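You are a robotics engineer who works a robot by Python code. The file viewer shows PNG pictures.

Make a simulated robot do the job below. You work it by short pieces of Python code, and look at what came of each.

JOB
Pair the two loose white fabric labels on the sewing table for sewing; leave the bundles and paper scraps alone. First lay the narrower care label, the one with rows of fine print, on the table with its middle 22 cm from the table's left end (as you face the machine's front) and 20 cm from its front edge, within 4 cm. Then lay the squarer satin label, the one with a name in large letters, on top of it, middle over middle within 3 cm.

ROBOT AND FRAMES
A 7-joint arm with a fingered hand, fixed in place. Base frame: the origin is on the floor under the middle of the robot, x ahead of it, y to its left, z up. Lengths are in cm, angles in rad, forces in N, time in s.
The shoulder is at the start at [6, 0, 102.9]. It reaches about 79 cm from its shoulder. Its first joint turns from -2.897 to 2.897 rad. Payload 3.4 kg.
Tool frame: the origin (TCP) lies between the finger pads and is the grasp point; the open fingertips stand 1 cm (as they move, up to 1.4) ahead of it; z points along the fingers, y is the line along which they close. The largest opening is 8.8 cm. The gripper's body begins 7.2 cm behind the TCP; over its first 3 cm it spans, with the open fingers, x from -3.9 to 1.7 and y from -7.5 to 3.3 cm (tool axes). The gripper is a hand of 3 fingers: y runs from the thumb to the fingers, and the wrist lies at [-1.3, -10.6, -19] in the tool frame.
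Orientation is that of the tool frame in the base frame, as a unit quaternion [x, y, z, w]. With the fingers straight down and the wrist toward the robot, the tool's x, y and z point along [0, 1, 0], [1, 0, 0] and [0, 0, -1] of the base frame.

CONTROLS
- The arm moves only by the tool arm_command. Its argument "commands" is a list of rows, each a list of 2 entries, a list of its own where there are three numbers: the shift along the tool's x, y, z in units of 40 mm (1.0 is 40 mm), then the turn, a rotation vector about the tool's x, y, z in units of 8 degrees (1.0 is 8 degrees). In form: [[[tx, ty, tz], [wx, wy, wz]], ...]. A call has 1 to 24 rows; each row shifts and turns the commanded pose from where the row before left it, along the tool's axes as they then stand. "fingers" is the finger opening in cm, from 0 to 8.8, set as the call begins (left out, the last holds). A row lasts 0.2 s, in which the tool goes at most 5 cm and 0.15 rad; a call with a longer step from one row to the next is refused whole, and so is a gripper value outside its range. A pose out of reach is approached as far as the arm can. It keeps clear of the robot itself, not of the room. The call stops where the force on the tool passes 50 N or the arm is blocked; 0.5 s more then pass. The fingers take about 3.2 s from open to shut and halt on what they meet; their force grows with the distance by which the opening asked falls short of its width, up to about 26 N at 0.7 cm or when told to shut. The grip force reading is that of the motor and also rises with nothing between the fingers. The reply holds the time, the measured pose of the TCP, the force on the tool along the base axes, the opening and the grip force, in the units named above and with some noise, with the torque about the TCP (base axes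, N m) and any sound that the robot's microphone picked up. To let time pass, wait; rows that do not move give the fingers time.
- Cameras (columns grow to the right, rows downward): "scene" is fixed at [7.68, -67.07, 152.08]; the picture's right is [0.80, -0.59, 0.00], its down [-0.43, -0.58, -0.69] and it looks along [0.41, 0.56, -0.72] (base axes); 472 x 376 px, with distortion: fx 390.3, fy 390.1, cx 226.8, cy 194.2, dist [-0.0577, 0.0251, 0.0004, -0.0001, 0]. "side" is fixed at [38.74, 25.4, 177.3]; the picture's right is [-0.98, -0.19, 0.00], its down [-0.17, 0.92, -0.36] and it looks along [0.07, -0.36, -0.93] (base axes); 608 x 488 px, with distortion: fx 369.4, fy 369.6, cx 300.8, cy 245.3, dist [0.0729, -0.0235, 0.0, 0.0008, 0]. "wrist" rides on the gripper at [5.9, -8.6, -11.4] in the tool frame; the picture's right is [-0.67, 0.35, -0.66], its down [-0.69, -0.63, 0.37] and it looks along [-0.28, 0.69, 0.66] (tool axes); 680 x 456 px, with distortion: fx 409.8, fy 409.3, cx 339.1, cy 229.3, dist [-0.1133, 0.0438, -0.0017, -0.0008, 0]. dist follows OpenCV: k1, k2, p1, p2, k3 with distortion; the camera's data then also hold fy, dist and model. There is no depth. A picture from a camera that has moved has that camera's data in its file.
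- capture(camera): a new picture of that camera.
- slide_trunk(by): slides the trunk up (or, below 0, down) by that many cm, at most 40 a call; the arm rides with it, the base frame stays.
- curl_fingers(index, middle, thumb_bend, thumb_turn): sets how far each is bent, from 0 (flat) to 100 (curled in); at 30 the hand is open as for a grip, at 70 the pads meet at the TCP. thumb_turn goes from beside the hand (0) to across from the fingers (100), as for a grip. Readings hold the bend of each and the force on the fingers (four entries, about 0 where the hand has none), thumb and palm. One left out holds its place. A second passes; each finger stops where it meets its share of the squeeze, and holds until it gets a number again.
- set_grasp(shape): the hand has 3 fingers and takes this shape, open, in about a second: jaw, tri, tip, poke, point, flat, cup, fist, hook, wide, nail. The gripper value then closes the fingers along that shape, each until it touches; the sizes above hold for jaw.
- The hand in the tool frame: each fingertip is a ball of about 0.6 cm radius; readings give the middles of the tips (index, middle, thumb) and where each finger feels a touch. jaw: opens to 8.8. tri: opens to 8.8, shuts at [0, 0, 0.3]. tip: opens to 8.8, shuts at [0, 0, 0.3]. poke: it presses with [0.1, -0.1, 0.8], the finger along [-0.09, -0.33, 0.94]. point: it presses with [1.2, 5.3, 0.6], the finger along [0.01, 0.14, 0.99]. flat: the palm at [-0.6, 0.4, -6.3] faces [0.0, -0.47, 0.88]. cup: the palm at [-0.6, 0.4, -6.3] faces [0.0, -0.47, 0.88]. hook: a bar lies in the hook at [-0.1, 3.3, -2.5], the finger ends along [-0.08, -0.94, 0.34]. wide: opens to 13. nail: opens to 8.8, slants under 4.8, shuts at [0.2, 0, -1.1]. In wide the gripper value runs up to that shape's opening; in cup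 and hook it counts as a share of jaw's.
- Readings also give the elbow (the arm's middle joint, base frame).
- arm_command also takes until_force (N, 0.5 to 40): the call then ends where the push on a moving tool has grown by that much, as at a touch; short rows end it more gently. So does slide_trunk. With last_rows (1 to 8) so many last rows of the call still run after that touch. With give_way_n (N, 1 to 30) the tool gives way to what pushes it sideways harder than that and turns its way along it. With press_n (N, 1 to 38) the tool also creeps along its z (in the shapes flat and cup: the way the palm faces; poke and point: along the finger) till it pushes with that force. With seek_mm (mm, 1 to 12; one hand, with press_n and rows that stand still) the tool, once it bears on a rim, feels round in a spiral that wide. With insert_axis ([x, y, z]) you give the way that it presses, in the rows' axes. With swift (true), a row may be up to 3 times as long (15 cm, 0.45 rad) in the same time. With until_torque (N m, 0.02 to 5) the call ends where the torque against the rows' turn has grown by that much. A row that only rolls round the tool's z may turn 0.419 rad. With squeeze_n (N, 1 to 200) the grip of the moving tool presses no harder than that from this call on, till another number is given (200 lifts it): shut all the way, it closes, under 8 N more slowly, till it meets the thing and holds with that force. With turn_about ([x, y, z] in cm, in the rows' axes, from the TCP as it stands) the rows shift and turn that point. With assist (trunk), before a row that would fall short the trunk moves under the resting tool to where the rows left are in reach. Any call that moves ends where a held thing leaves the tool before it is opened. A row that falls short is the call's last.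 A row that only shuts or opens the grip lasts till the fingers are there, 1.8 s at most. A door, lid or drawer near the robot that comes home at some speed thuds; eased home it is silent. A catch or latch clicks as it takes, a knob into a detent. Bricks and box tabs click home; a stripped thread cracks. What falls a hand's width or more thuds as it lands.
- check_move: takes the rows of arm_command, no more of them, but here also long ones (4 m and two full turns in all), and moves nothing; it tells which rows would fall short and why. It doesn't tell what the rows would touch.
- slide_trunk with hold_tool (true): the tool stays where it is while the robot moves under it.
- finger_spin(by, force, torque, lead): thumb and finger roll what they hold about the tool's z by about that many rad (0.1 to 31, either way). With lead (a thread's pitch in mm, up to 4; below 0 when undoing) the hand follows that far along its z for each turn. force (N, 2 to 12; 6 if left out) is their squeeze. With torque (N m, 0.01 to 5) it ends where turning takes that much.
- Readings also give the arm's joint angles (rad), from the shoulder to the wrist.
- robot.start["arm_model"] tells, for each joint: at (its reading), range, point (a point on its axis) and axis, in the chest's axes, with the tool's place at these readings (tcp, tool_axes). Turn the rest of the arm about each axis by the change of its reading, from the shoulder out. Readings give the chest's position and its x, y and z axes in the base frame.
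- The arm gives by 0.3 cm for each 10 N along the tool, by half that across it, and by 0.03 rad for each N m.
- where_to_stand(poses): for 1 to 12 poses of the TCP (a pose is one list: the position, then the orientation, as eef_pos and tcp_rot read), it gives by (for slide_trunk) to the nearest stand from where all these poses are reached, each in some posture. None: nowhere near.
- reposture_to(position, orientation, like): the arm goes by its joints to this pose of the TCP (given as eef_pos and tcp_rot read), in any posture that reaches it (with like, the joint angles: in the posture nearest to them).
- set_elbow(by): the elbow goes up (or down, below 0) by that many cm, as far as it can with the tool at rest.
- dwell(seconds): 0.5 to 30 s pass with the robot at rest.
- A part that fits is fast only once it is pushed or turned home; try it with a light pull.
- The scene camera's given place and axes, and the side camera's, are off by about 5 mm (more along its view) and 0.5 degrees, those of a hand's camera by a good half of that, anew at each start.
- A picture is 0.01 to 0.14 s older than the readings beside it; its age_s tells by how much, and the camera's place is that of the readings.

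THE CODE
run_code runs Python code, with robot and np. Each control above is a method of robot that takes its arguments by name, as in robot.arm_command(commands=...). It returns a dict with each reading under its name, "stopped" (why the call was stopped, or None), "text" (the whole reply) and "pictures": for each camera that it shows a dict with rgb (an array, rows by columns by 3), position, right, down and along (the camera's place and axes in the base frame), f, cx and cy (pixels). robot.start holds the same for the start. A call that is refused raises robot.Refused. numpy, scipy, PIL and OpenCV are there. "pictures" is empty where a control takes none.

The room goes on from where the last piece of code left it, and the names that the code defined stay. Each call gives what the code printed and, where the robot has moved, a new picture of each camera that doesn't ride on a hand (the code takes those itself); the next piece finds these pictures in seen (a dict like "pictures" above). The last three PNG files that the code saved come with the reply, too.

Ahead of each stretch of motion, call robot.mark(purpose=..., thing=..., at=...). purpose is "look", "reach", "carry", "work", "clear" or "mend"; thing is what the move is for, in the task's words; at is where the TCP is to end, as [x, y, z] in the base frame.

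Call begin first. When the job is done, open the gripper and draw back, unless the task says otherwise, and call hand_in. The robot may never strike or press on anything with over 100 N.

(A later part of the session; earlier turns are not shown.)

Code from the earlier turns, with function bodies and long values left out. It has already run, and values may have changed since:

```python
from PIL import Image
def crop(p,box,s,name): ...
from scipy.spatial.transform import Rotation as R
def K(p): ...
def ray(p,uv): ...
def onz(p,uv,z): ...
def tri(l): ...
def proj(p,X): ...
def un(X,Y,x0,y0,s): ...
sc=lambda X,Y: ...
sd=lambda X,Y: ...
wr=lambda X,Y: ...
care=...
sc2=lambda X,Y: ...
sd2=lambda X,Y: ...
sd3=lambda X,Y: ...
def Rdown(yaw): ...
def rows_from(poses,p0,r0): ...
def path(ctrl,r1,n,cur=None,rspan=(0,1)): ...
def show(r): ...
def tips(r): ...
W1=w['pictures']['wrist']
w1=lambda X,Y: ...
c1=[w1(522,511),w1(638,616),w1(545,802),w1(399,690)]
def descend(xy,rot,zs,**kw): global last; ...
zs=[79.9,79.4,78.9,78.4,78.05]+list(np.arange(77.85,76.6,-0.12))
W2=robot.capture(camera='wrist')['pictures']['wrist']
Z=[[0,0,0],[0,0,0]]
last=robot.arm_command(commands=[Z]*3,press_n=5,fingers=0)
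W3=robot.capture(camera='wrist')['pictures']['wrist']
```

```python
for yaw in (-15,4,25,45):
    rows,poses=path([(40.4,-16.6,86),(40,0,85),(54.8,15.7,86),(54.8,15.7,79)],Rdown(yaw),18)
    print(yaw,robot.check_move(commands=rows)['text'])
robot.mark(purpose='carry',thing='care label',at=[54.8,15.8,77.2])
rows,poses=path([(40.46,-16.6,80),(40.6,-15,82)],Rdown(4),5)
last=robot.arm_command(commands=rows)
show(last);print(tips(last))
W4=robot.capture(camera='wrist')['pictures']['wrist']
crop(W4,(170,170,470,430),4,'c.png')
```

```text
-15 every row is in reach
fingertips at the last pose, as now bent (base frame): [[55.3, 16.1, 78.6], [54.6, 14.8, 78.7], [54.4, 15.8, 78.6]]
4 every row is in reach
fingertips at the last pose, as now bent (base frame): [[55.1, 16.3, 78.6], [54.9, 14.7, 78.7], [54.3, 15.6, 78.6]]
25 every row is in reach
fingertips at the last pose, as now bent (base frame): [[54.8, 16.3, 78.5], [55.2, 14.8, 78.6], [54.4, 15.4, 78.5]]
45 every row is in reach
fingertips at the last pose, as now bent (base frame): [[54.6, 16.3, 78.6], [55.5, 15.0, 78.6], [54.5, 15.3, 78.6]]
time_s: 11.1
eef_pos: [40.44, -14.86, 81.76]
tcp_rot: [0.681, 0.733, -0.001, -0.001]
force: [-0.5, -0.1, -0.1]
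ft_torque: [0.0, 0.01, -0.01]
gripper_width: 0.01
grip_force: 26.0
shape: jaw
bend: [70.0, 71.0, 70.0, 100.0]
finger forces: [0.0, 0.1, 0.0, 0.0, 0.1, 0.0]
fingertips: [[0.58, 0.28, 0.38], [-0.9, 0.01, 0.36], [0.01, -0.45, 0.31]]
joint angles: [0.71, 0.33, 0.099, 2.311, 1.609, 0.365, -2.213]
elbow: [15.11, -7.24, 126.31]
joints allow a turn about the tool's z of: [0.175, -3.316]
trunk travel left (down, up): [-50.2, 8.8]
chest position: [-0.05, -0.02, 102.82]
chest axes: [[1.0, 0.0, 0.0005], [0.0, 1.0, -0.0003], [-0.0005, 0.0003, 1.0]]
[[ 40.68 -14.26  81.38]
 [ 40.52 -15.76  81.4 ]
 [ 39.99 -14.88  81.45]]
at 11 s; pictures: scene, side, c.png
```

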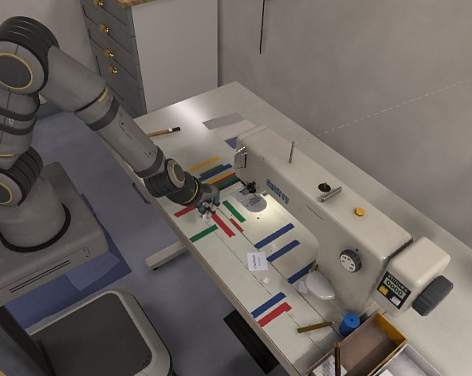

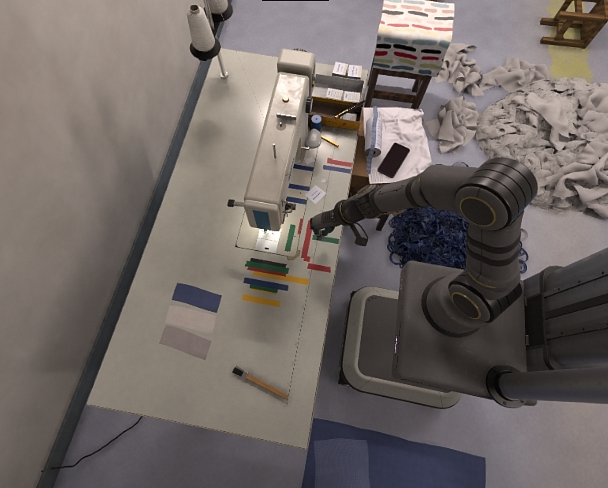

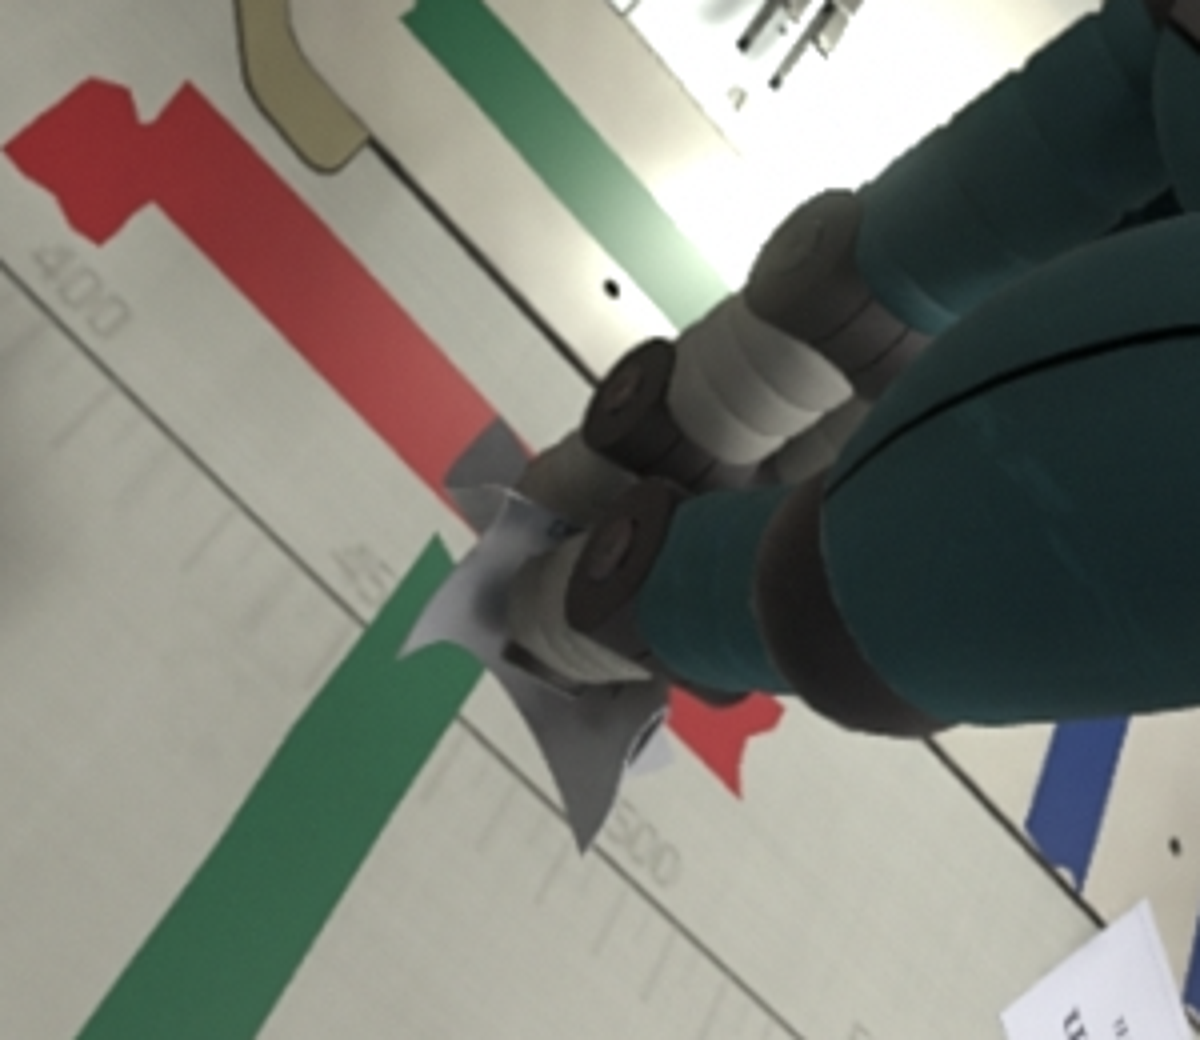

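```python
rows,poses=path([(40.5,-3,85),(54.8,15.8,87),(54.8,15.8,78.0)],Rdown(45),16,rspan=(0,0.9))
print(robot.check_move(commands=rows)['text'])
print(np.array([p for p,_ in poses]))
last=robot.arm_command(commands=rows)
show(last);print(tips(last))
W5=robot.capture(camera='wrist')['pictures']['wrist']
crop(W5,(0,0,680,456),2,'c.png')
```

```text
every row is in reach
fingertips at the last pose, as now bent (base frame): [[54.9, 16.2, 77.8], [55.7, 14.9, 77.9], [54.8, 15.2, 77.8]]
[[ 40.45 -14.35  81.9 ]
 [ 40.54 -13.11  82.22]
 [ 40.85 -11.15  82.68]
 [ 41.52  -8.49  83.23]
 [ 42.48  -5.67  83.71]
 [ 43.62  -2.9   84.09]
 [ 44.9   -0.17  84.35]
 [ 46.29   2.51  84.48]
 [ 47.77   5.14  84.46]
 [ 49.32   7.72  84.25]
 [ 50.92  10.23  83.76]
 [ 52.53  12.63  82.87]
 [ 53.89  14.56  81.41]
 [ 54.59  15.52  79.77]
 [ 54.78  15.78  78.53]
 [ 54.8   15.8   78.  ]]
time_s: 15.1
eef_pos: [55.11, 15.59, 78.05]
tcp_rot: [0.385, 0.923, 0.002, 0.0]
force: [0.3, 0.4, 0.0]
ft_torque: [0.01, -0.04, -0.02]
gripper_width: 0.01
grip_force: 25.8
shape: jaw
bend: [70.0, 71.0, 70.0, 100.0]
finger forces: [0.0, 0.0, 0.0, 0.1, 0.0, 0.1]
fingertips: [[0.61, 0.17, 0.32], [-0.98, 0.05, 0.54], [-0.08, -0.25, 0.32]]
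joint angles: [0.023, 0.799, 0.236, 1.674, 0.951, 0.278, -1.557]
elbow: [27.13, 0.35, 118.41]
joints allow a turn about the tool's z of: [2.618, -1.396]
trunk travel left (down, up): [-50.2, 8.8]
chest position: [0.04, 0.11, 102.83]
chest axes: [[1.0, 0.0, 0.0], [0.0, 1.0, -0.0007], [0.0, 0.0007, 1.0]]
[[54.8  16.14 77.73]
 [55.84 14.93 77.51]
 [54.99 15.36 77.73]]
at 15 s; pictures: scene, side, c.png
```

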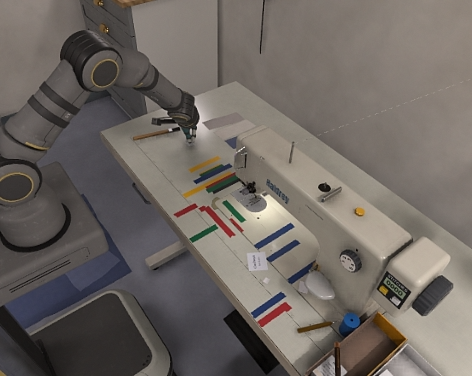

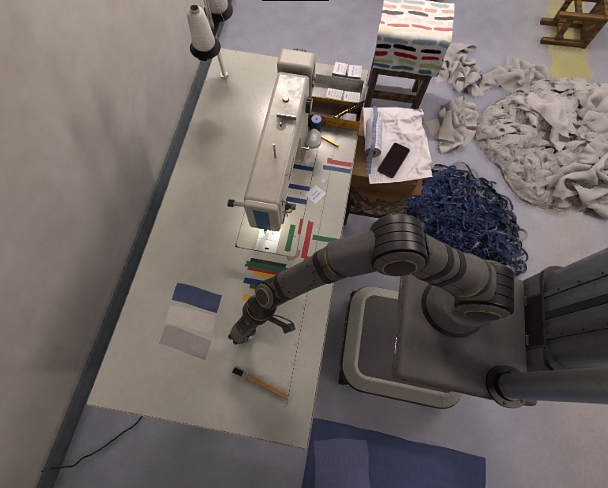

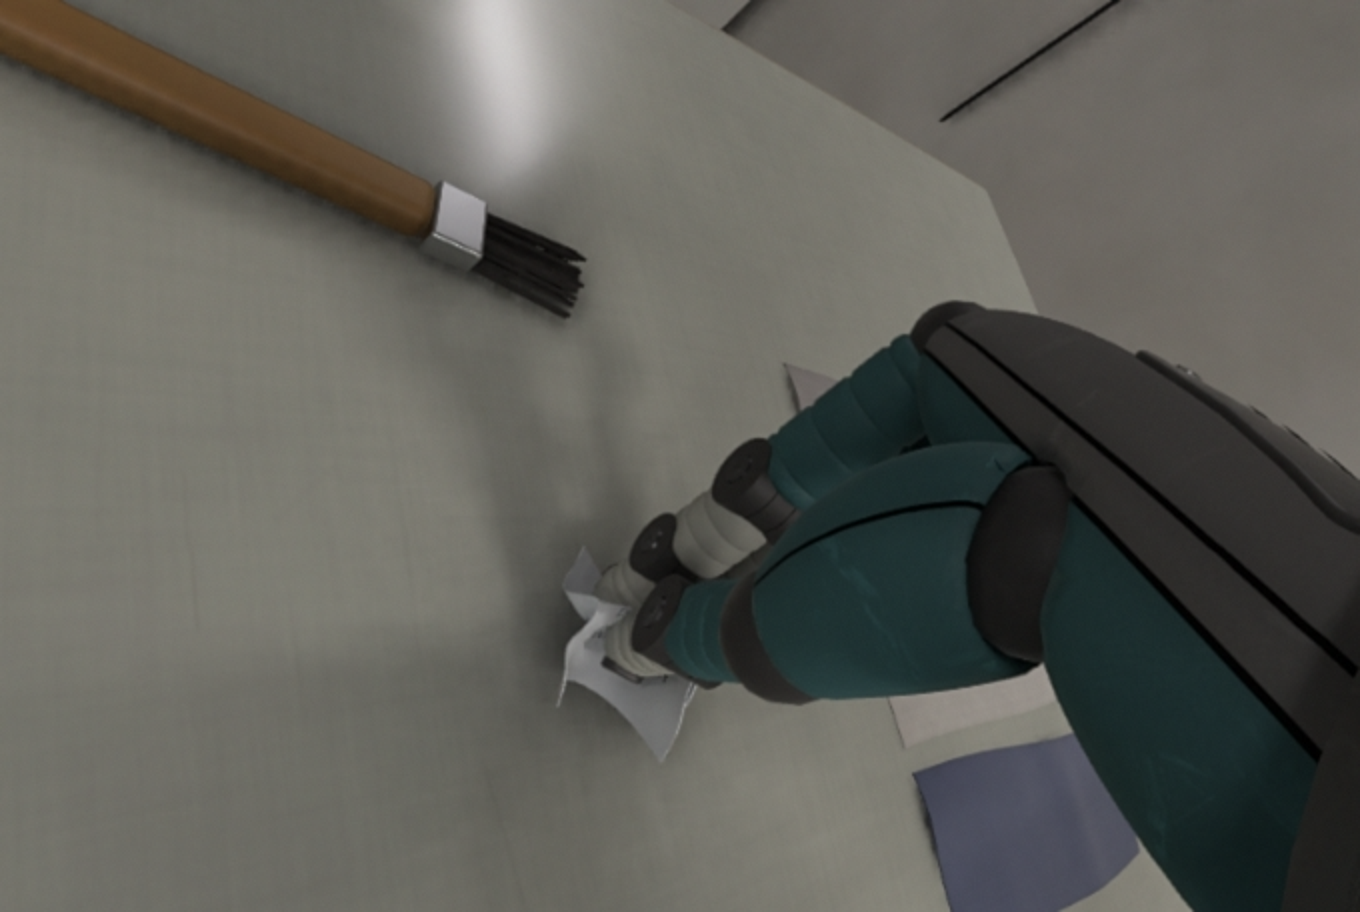

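```python
print(onz(W5,un(987,190,0,0,2),76.0),onz(W5,un(665,0,0,0,2),76.0))
descend((54.9,15.7),Rdown(45),[77.75,77.5,77.3],until_force=2)
show(last)
robot.mark(purpose='clear',thing='care label',at=[54.9,15.7,77.3])
last=robot.arm_command(commands=[Z],fingers=2.6)
show(last);print(tips(last))
W6=robot.capture(camera='wrist')['pictures']['wrist']
crop(W6,(170,170,470,430),4,'c.png')
```

```text
[90.65 38.24 76.  ] [64.35 38.14 76.  ]
time_s: 16.2
eef_pos: [55.07, 15.53, 77.29]
tcp_rot: [0.385, 0.923, 0.001, -0.001]
force: [0.0, -0.1, 0.4]
ft_torque: [0.04, 0.01, 0.02]
gripper_width: 0.01
grip_force: 25.9
shape: jaw
bend: [70.0, 71.0, 70.0, 100.0]
finger forces: [0.0, 0.1, 0.1, 0.0, 0.1, 0.1]
fingertips: [[0.61, 0.17, 0.32], [-0.98, 0.05, 0.54], [-0.08, -0.25, 0.32]]
joint angles: [0.042, 0.817, 0.26, 1.677, 0.96, 0.258, -1.583]
elbow: [27.65, 0.27, 117.98]
joints allow a turn about the tool's z of: [2.618, -1.396]
trunk travel left (down, up): [-50.2, 8.8]
chest position: [0.04, 0.11, 102.83]
chest axes: [[1.0, 0.0, 0.0], [0.0, 1.0, -0.0006], [0.0, 0.0006, 1.0]]
time_s: 17.4
eef_pos: [55.09, 15.53, 77.31]
tcp_rot: [0.385, 0.923, 0.002, 0.0]
force: [-0.2, -0.2, -0.3]
mean force: [-0.42, 0.0, 0.08]
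ft_torque: [-0.02, 0.0, -0.02]
gripper_width: 2.72
grip_force: 0.1
shape: jaw
bend: [59.0, 58.0, 58.0, 100.0]
finger forces: [0.0, 0.0, 0.1, 0.1, 0.0, 0.0]
fingertips: [[0.52, 1.89, 0.35], [-0.96, 1.92, 0.32], [-0.04, -1.98, 0.22]]
joint angles: [0.044, 0.817, 0.26, 1.677, 0.96, 0.258, -1.583]
elbow: [27.65, 0.27, 117.98]
joints allow a turn about the tool's z of: [2.618, -1.396]
trunk travel left (down, up): [-50.2, 8.8]
chest position: [0.04, 0.11, 102.83]
chest axes: [[1.0, 0.0, 0.0], [0.0, 1.0, -0.0007], [0.0, 0.0007, 1.0]]
[[56.07 17.23 76.97]
 [57.13 16.2  77.  ]
 [53.71 14.11 77.08]]
at 17 s; pictures: scene, side, c.png
```

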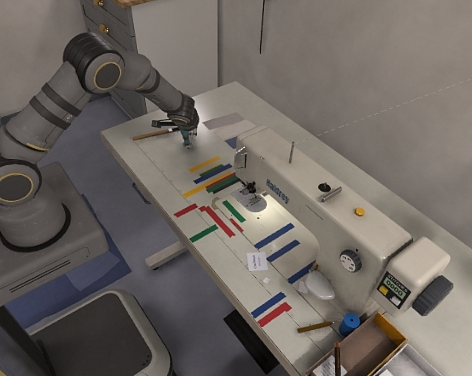

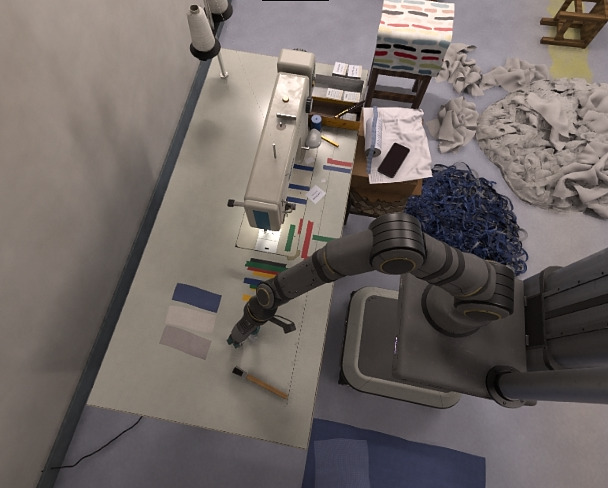

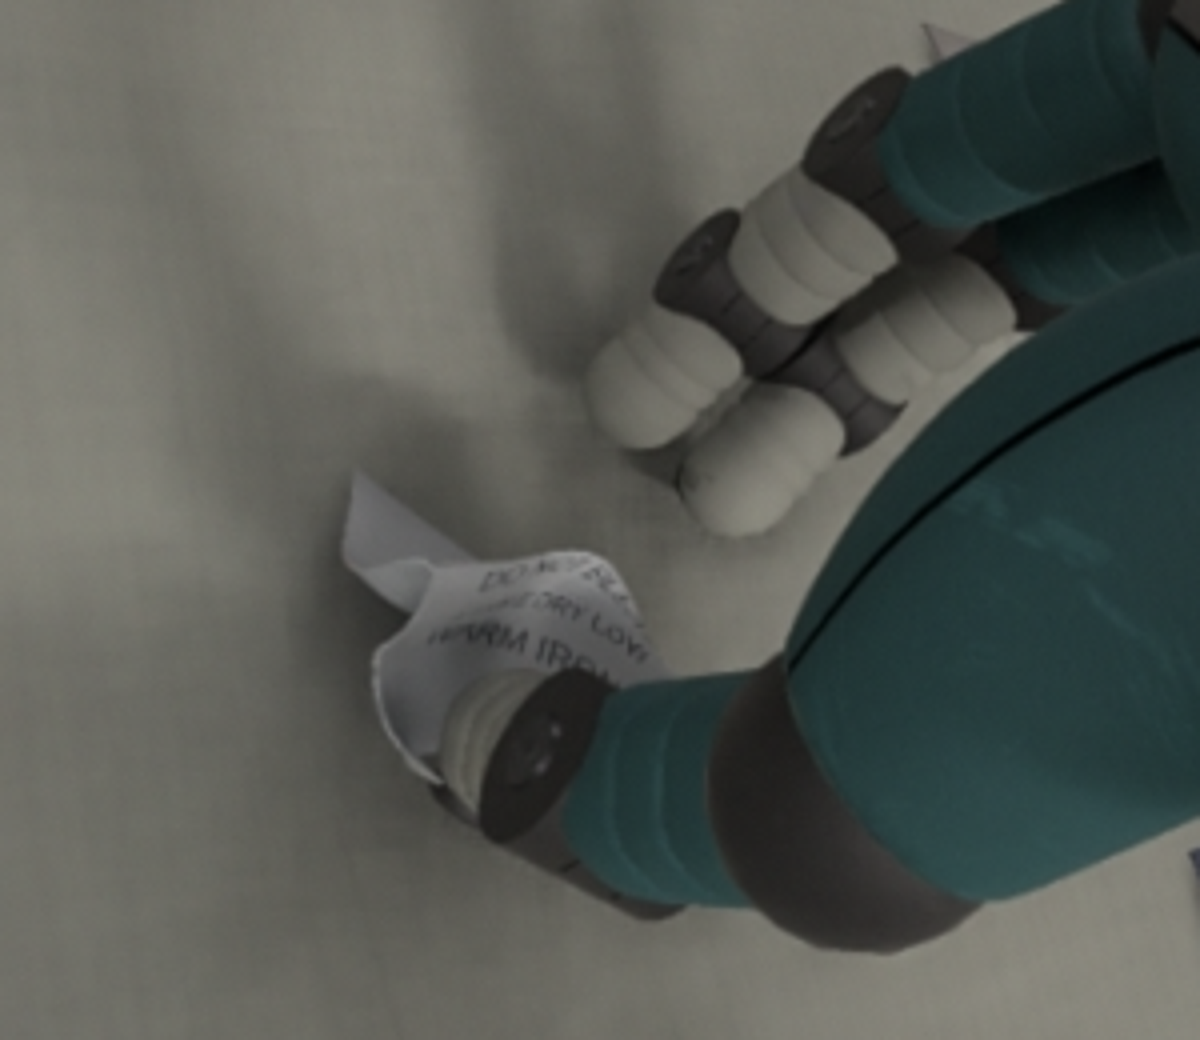

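```python
robot.mark(purpose='clear',thing='care label',at=[55.1,15.5,80.3])
rows,poses=path([(55.1,15.5,80.3)],Rdown(45),5)
last=robot.arm_command(commands=rows)
show(last);print(tips(last))
W7=robot.capture(camera='wrist')['pictures']['wrist']
crop(W7,(130,190,430,456),4,'c.png')
S=robot.capture(camera='scene')['pictures']['scene']
crop(S,(150,105,230,175),12,'a.png')
```

```text
time_s: 18.8
eef_pos: [54.91, 15.82, 80.37]
tcp_rot: [0.38, 0.925, -0.003, -0.001]
force: [-0.9, -0.1, -0.1]
ft_torque: [0.02, 0.03, 0.02]
gripper_width: 2.67
grip_force: 0.0
shape: jaw
bend: [58.0, 58.0, 58.0, 100.0]
finger forces: [0.0, 0.1, 0.0, 0.0, 0.0, 0.0]
fingertips: [[0.52, 1.89, 0.35], [-0.96, 1.92, 0.32], [-0.04, -1.98, 0.22]]
joint angles: [-0.031, 0.723, 0.175, 1.691, 0.902, 0.333, -1.463]
elbow: [25.74, 1.5, 120.32]
joints allow a turn about the tool's z of: [2.618, -1.396]
trunk travel left (down, up): [-50.2, 8.8]
chest position: [0.03, 0.11, 102.83]
chest axes: [[1.0, 0.0, 0.0001], [0.0, 1.0, -0.0007], [-0.0001, 0.0007, 1.0]]
[[55.87 17.53 80.01]
 [56.94 16.51 80.04]
 [53.55 14.38 80.16]]
at 19 s; pictures: scene, side, c.png, a.png
```

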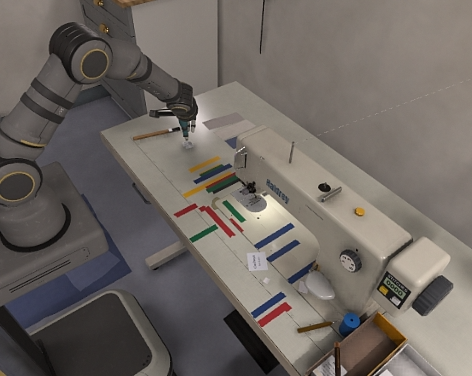

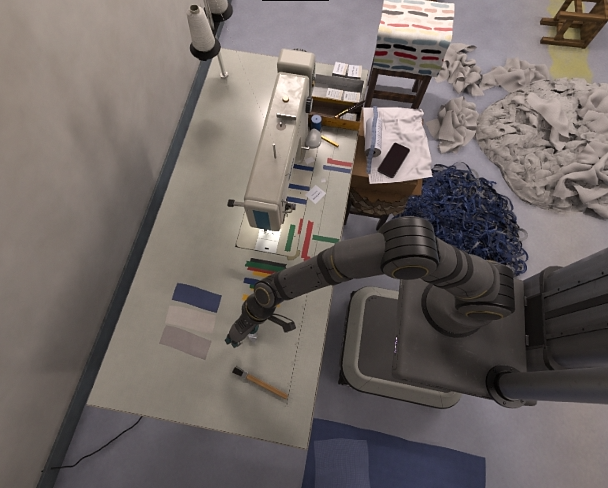

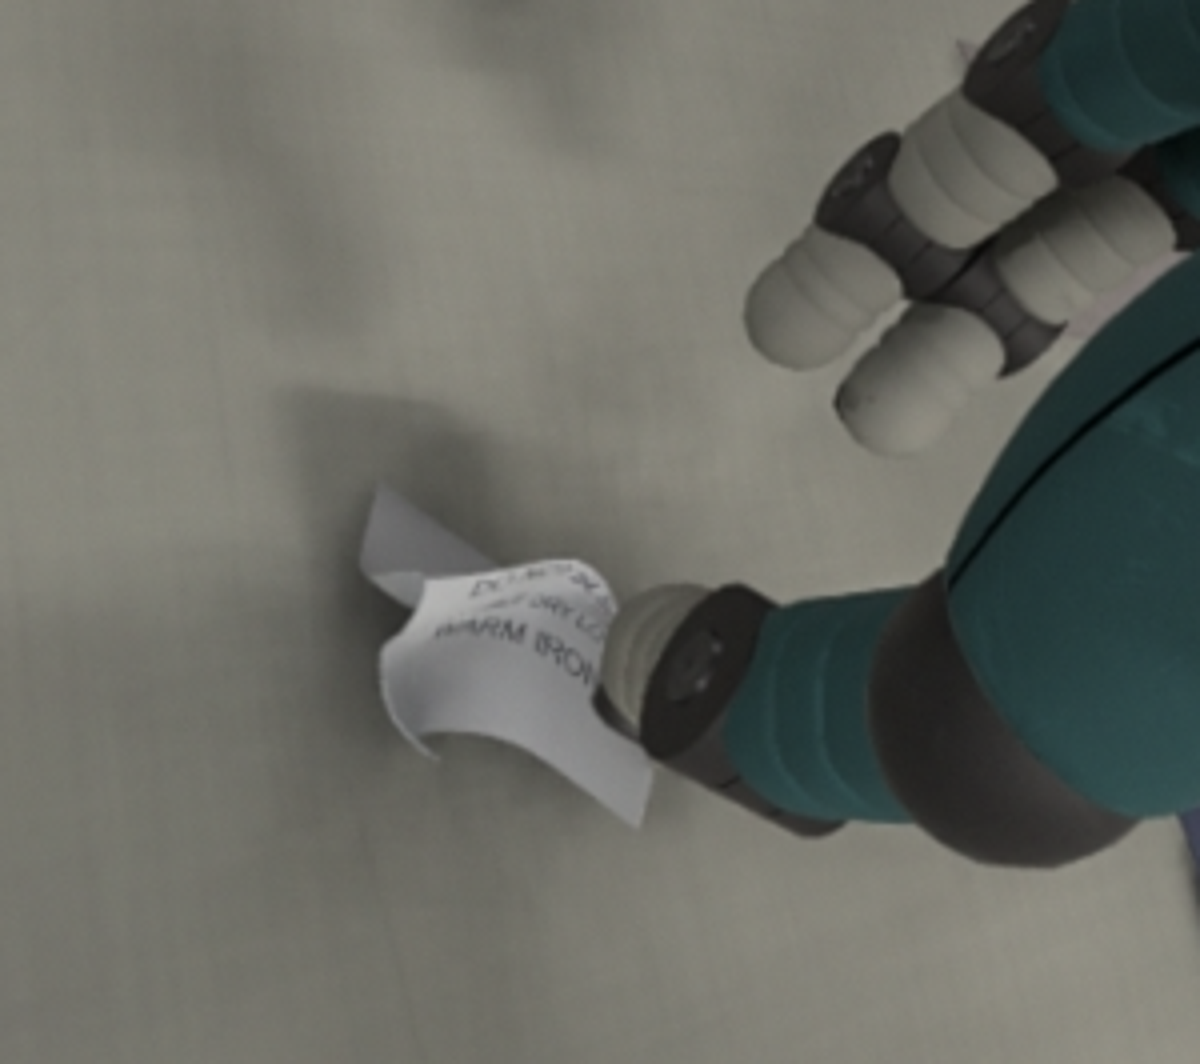

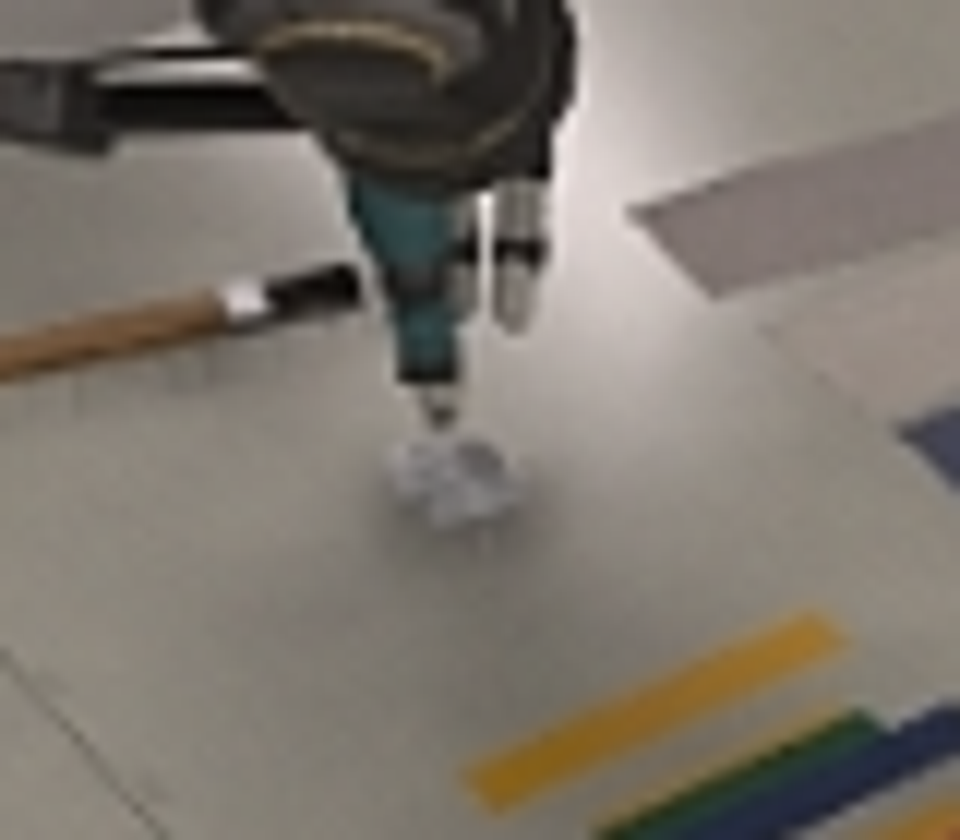

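```python
def avg(cam,n=6):
    ps=[robot.capture(camera=cam)['pictures'][cam] for _ in range(n)]
    p=dict(ps[-1]);p['rgb']=np.mean([q['rgb'] for q in ps],0).round().astype(np.uint8);return p
def crop2(p,box,s,name):
    a=p['rgb'][box[1]:box[3],box[0]:box[2]].astype(float)
    lo,hi=np.percentile(a,[1,99.8]);a=np.clip((a-lo)/(hi-lo),0,1)*255
    im=Image.fromarray(a.astype(np.uint8));im.resize((im.width*s,im.height*s),Image.LANCZOS).save(name)
W8=avg('wrist');crop2(W8,(190,280,320,410),8,'c.png')
SD=avg('side');crop2(SD,(220,305,280,360),16,'b.png')
S=avg('scene');crop2(S,(168,125,210,165),22,'a.png')
w6=lambda X,Y:(W6,un(X,Y,170,170,4));w7=lambda X,Y:(W7,un(X,Y,130,190,4))
for n,a,b in [('far-left corner',(356,470),(380,482)),('bend',(343,555),(361,560)),('n',(430,565),(422,577)),('top',(585,553),(577,560)),('left',(378,660),(383,660)),('W',(432,635),(437,631)),('D',(485,580),(475,589)),('I',(540,652),(537,645))]:
    print(n,tri([w6(*a),w7(*b)]),onz(*w7(*b),76.1))
for b in [(638,828),(437,757),(420,735),(500,738)]: print(b,onz(*w7(*b),76.1),onz(*w7(*b),76.8))
```

```text
far-left corner (array([52.36, 16.46, 77.39]), [0.02, 0.02]) [53.06 16.67 76.1 ]
bend (array([51.83, 15.69, 77.8 ]), [0.03, 0.03]) [52.71 15.88 76.1 ]
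n (array([51.76, 15.32, 79.01]), [0.03, 0.03]) [53.38 15.62 76.1 ]
top (array([53.88, 15.39, 78.24]), [0.05, 0.05]) [55.34 15.57 76.1 ]
left (array([51.56, 14.75, 78.44]), [0.06, 0.06]) [52.79 14.84 76.1 ]
W (array([52.42, 14.94, 77.93]), [0.05, 0.05]) [53.45 15.04 76.1 ]
D (array([52.37, 15.19, 78.8 ]), [0.04, 0.04]) [53.98 15.42 76.1 ]
I (array([53.55, 14.68, 77.79]), [0.06, 0.06]) [54.63 14.72 76.1 ]
(638, 828) [55.48 12.57 76.1 ] [55.   12.62 76.8 ]
(437, 757) [53.22 13.78 76.1 ] [52.84 13.78 76.8 ]
(420, 735) [53.07 14.03 76.1 ] [52.69 14.02 76.8 ]
(500, 738) [53.98 13.83 76.1 ] [53.57 13.83 76.8 ]
at 19 s; pictures: c.png, b.png, a.png
```

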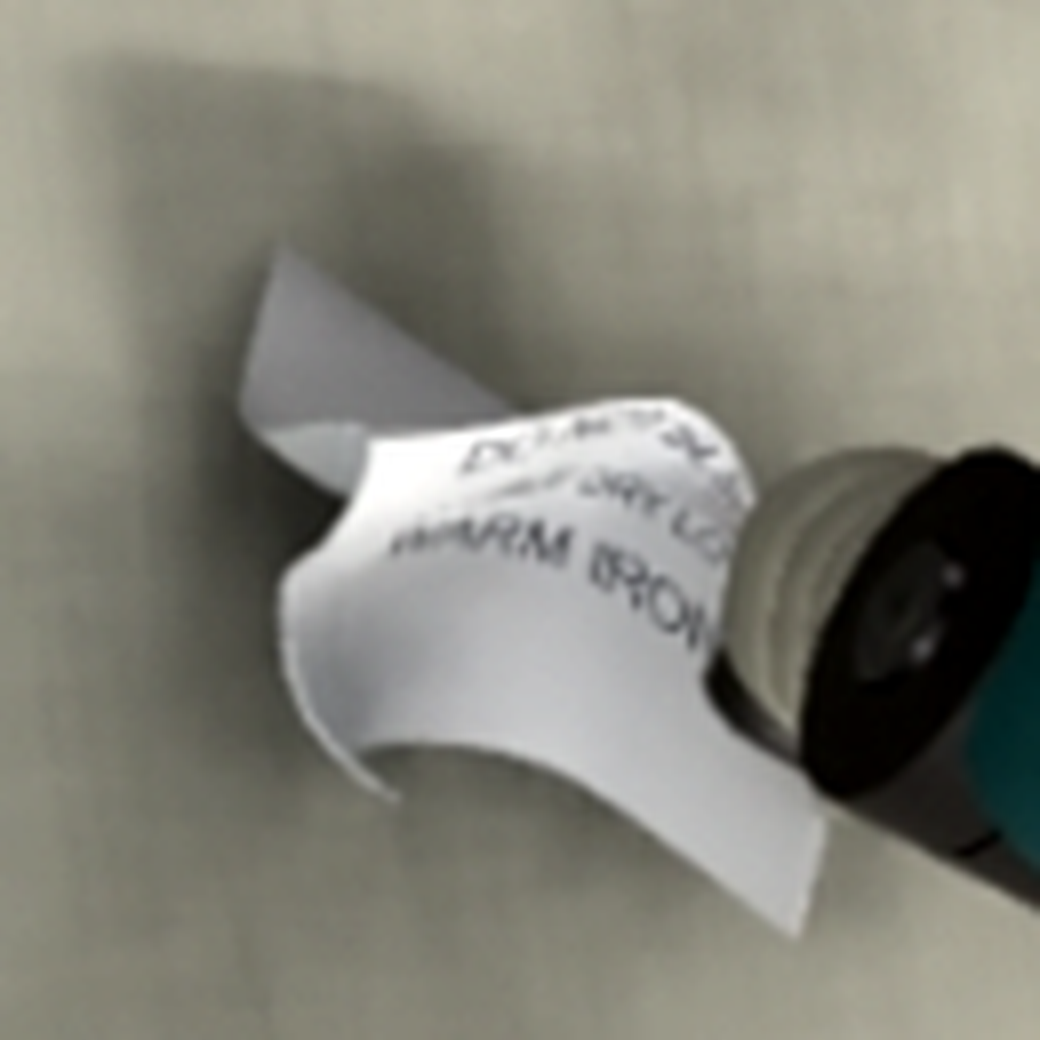

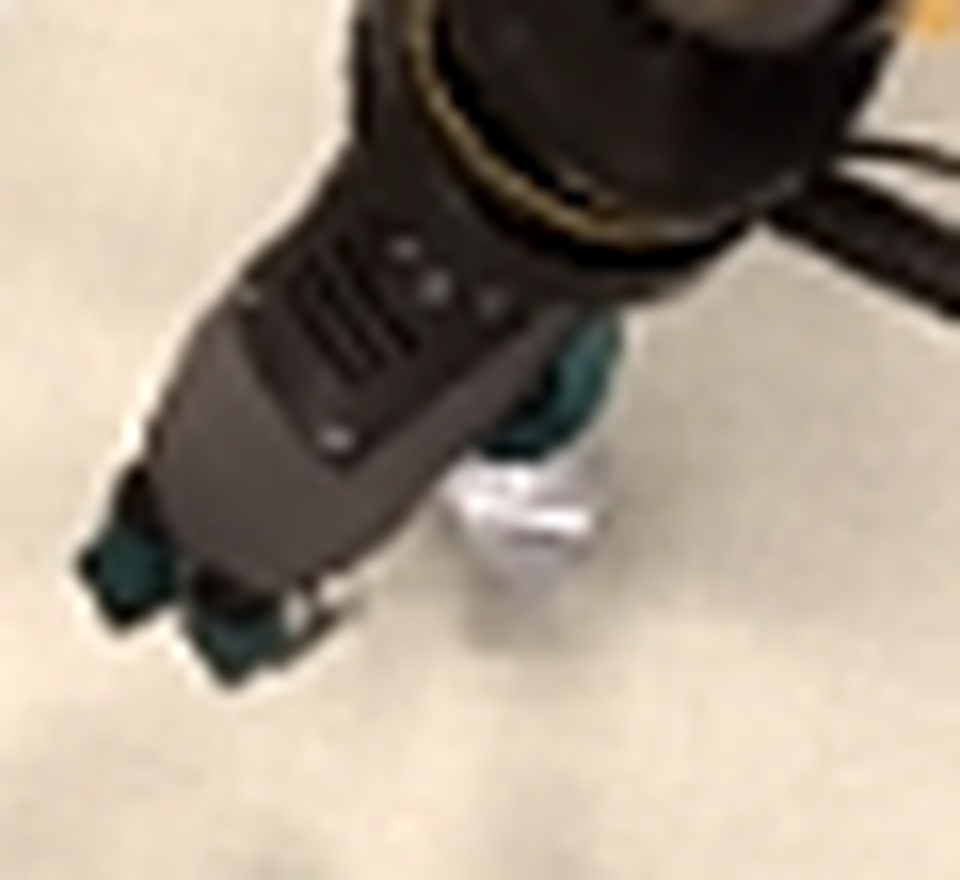

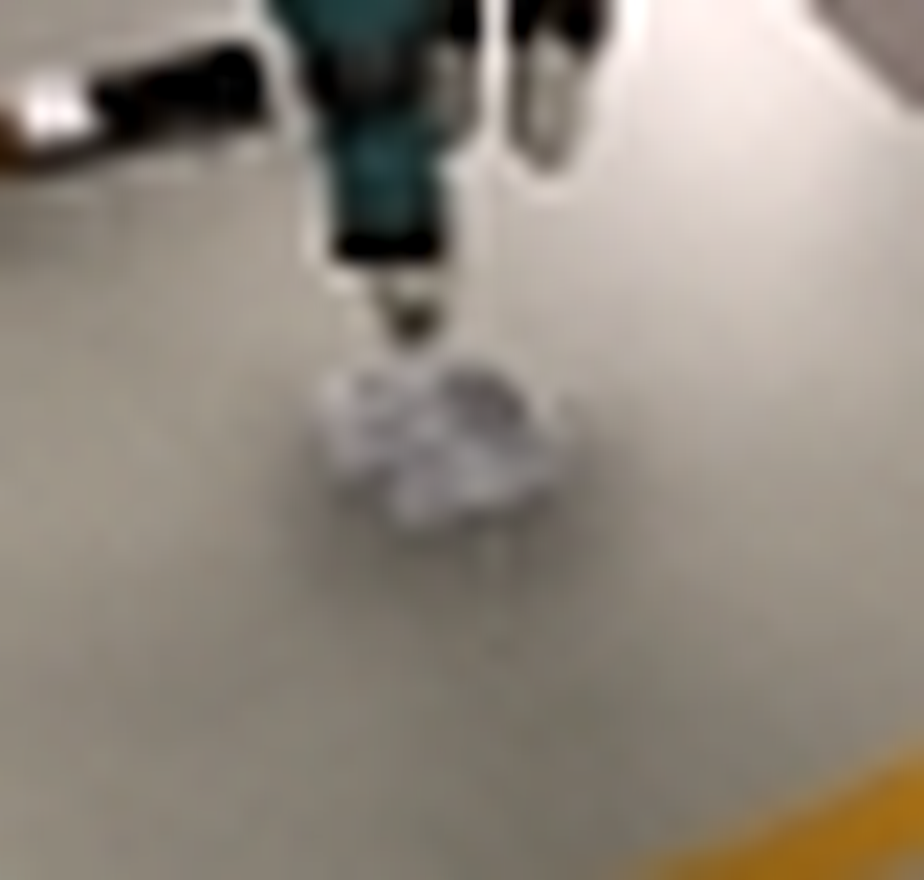

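```python
robot.mark(purpose='mend',thing='care label',at=[54.8,15.5,77.0])
rows,poses=path([(54.8,15.5,77.35)],Rdown(50),6)
last=robot.arm_command(commands=rows)
print(last['eef_pos'],last['force'],tips(last))
W9=robot.capture(camera='wrist')['pictures']['wrist'];crop(W9,(170,170,470,430),4,'a.png')
last=robot.arm_command(commands=[Z],fingers=0,squeeze_n=10)
show(last);print(tips(last))
W10=robot.capture(camera='wrist')['pictures']['wrist'];crop(W10,(170,170,470,430),4,'b.png')
```

```text
[54.78, 15.32, 77.54] [-1.0, 0.4, -0.4] [[55.6  17.1  77.18]
 [56.75 16.17 77.22]
 [53.54 13.78 77.33]]
time_s: 21.9
eef_pos: [54.78, 15.31, 77.55]
tcp_rot: [0.342, 0.94, -0.002, 0.001]
force: [0.1, -0.2, 0.0]
mean force: [-0.02, 0.13, -0.01]
ft_torque: [0.01, -0.01, -0.02]
gripper_width: 0.01
grip_force: 9.5
shape: jaw
bend: [70.0, 71.0, 70.0, 100.0]
finger forces: [0.0, 0.0, 0.0, 0.0, 0.1, 0.1]
fingertips: [[0.62, 0.35, 0.36], [-1.05, 0.11, 0.41], [0.01, -0.81, 0.37]]
joint angles: [0.052, 0.822, 0.253, 1.653, 0.906, 0.332, -1.611]
elbow: [27.21, -0.15, 118.18]
joints allow a turn about the tool's z of: [2.618, -1.396]
trunk travel left (down, up): [-50.2, 8.8]
chest position: [0.04, 0.11, 102.83]
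chest axes: [[1.0, 0.0, 0.0], [0.0, 1.0, -0.0006], [0.0, 0.0006, 1.0]]
[[54.53 15.97 77.19]
 [55.66 14.72 77.14]
 [54.25 14.69 77.18]]
at 22 s; pictures: scene, side, a.png, b.png
```

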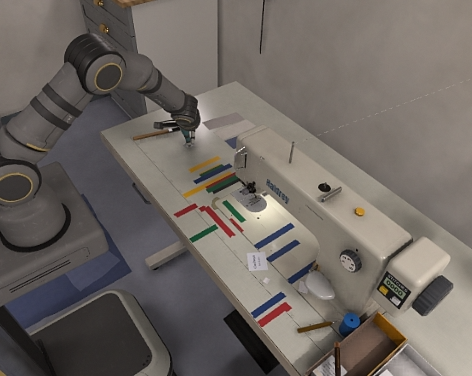

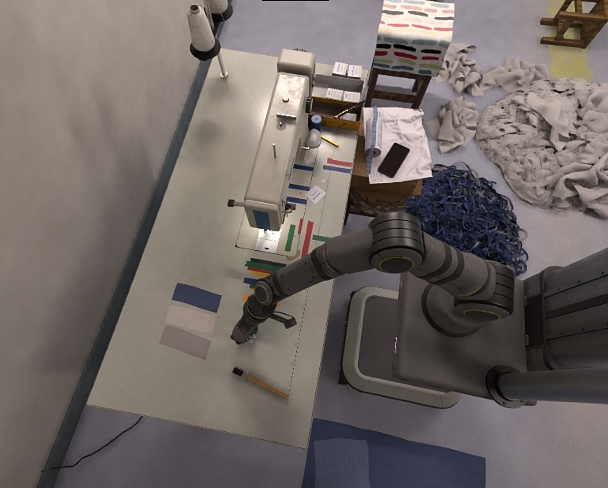

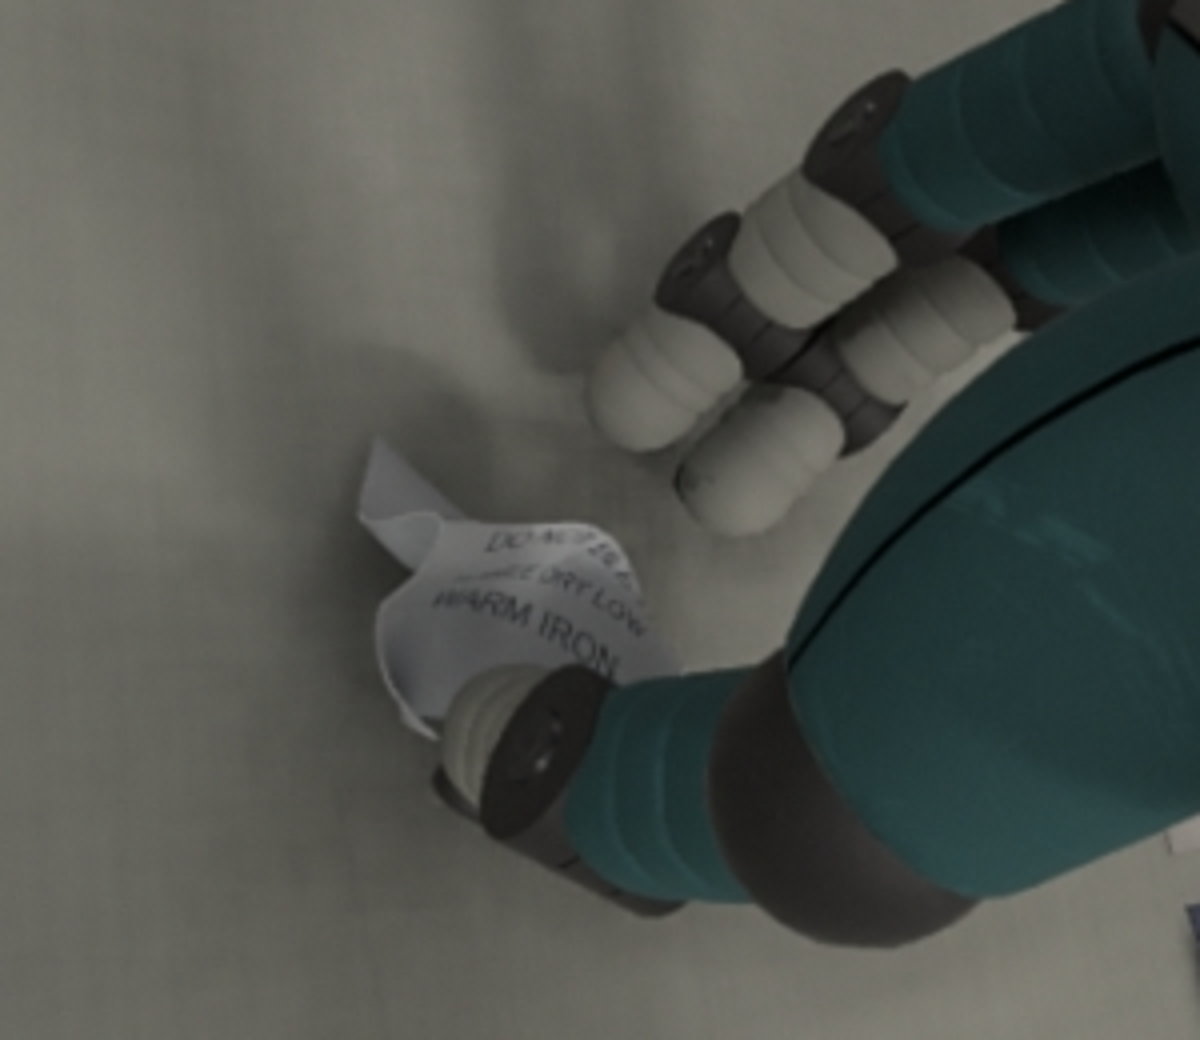

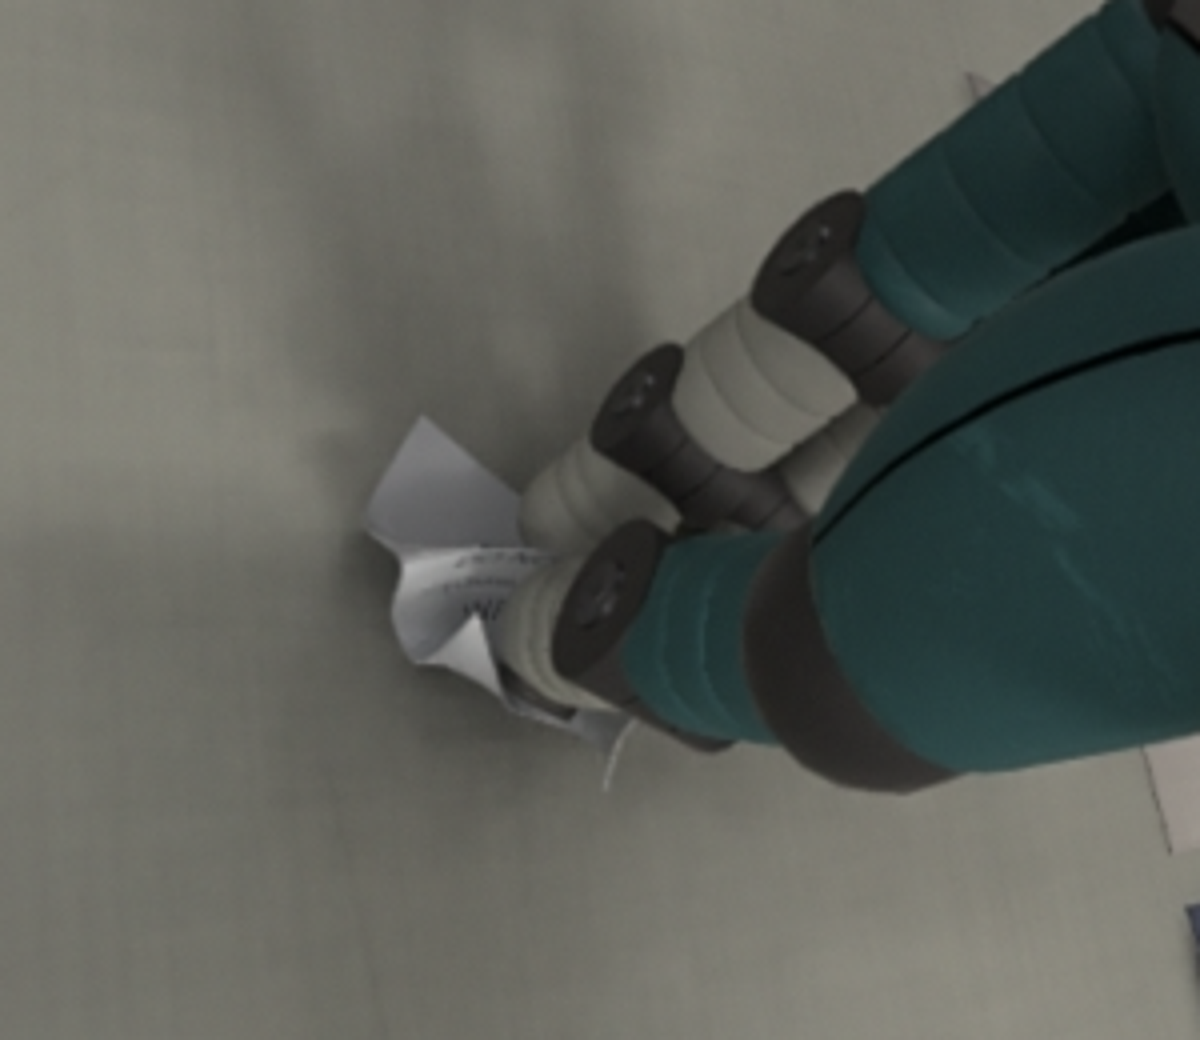

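```python
last=robot.arm_command(commands=[Z]*5,press_n=5)
show(last);print(tips(last))
W11=avg('wrist',3);crop2(W11,(230,250,370,390),8,'b.png')
t=tips(last);tb=t-[0,0,.6]
print((proj(W11,t)-[230,250])*8,(proj(W11,tb)-[230,250])*8)
```

```text
time_s: 23.5
eef_pos: [54.82, 15.46, 77.11]
tcp_rot: [0.342, 0.94, -0.001, 0.0]
force: [0.0, 0.2, 5.1]
mean force: [0.18, 0.23, 2.16]
ft_torque: [0.03, -0.01, 0.02]
gripper_width: 0.01
grip_force: 10.3
shape: jaw
bend: [70.0, 71.0, 70.0, 100.0]
finger forces: [0.1, 0.1, 0.0, 0.0, 0.1, 0.0]
fingertips: [[0.41, 0.21, 0.3], [-0.91, 0.15, 0.36], [0.01, -0.81, 0.37]]
joint angles: [0.059, 0.838, 0.264, 1.648, 0.908, 0.321, -1.621]
elbow: [27.78, -0.29, 118.08]
joints allow a turn about the tool's z of: [2.618, -1.222]
trunk travel left (down, up): [-50.2, 8.8]
chest position: [0.01, 0.1, 102.84]
chest axes: [[1.0, 0.0, 0.0004], [0.0, 1.0, -0.0006], [-0.0004, 0.0006, 1.0]]
[[54.64 15.88 76.81]
 [55.61 14.99 76.75]
 [54.29 14.85 76.74]]
[[669.94 356.44]
 [845.02 541.59]
 [634.11 580.09]] [[593.61 387.82]
 [766.23 567.64]
 [556.32 606.37]]
at 24 s; pictures: scene, side, b.png
```

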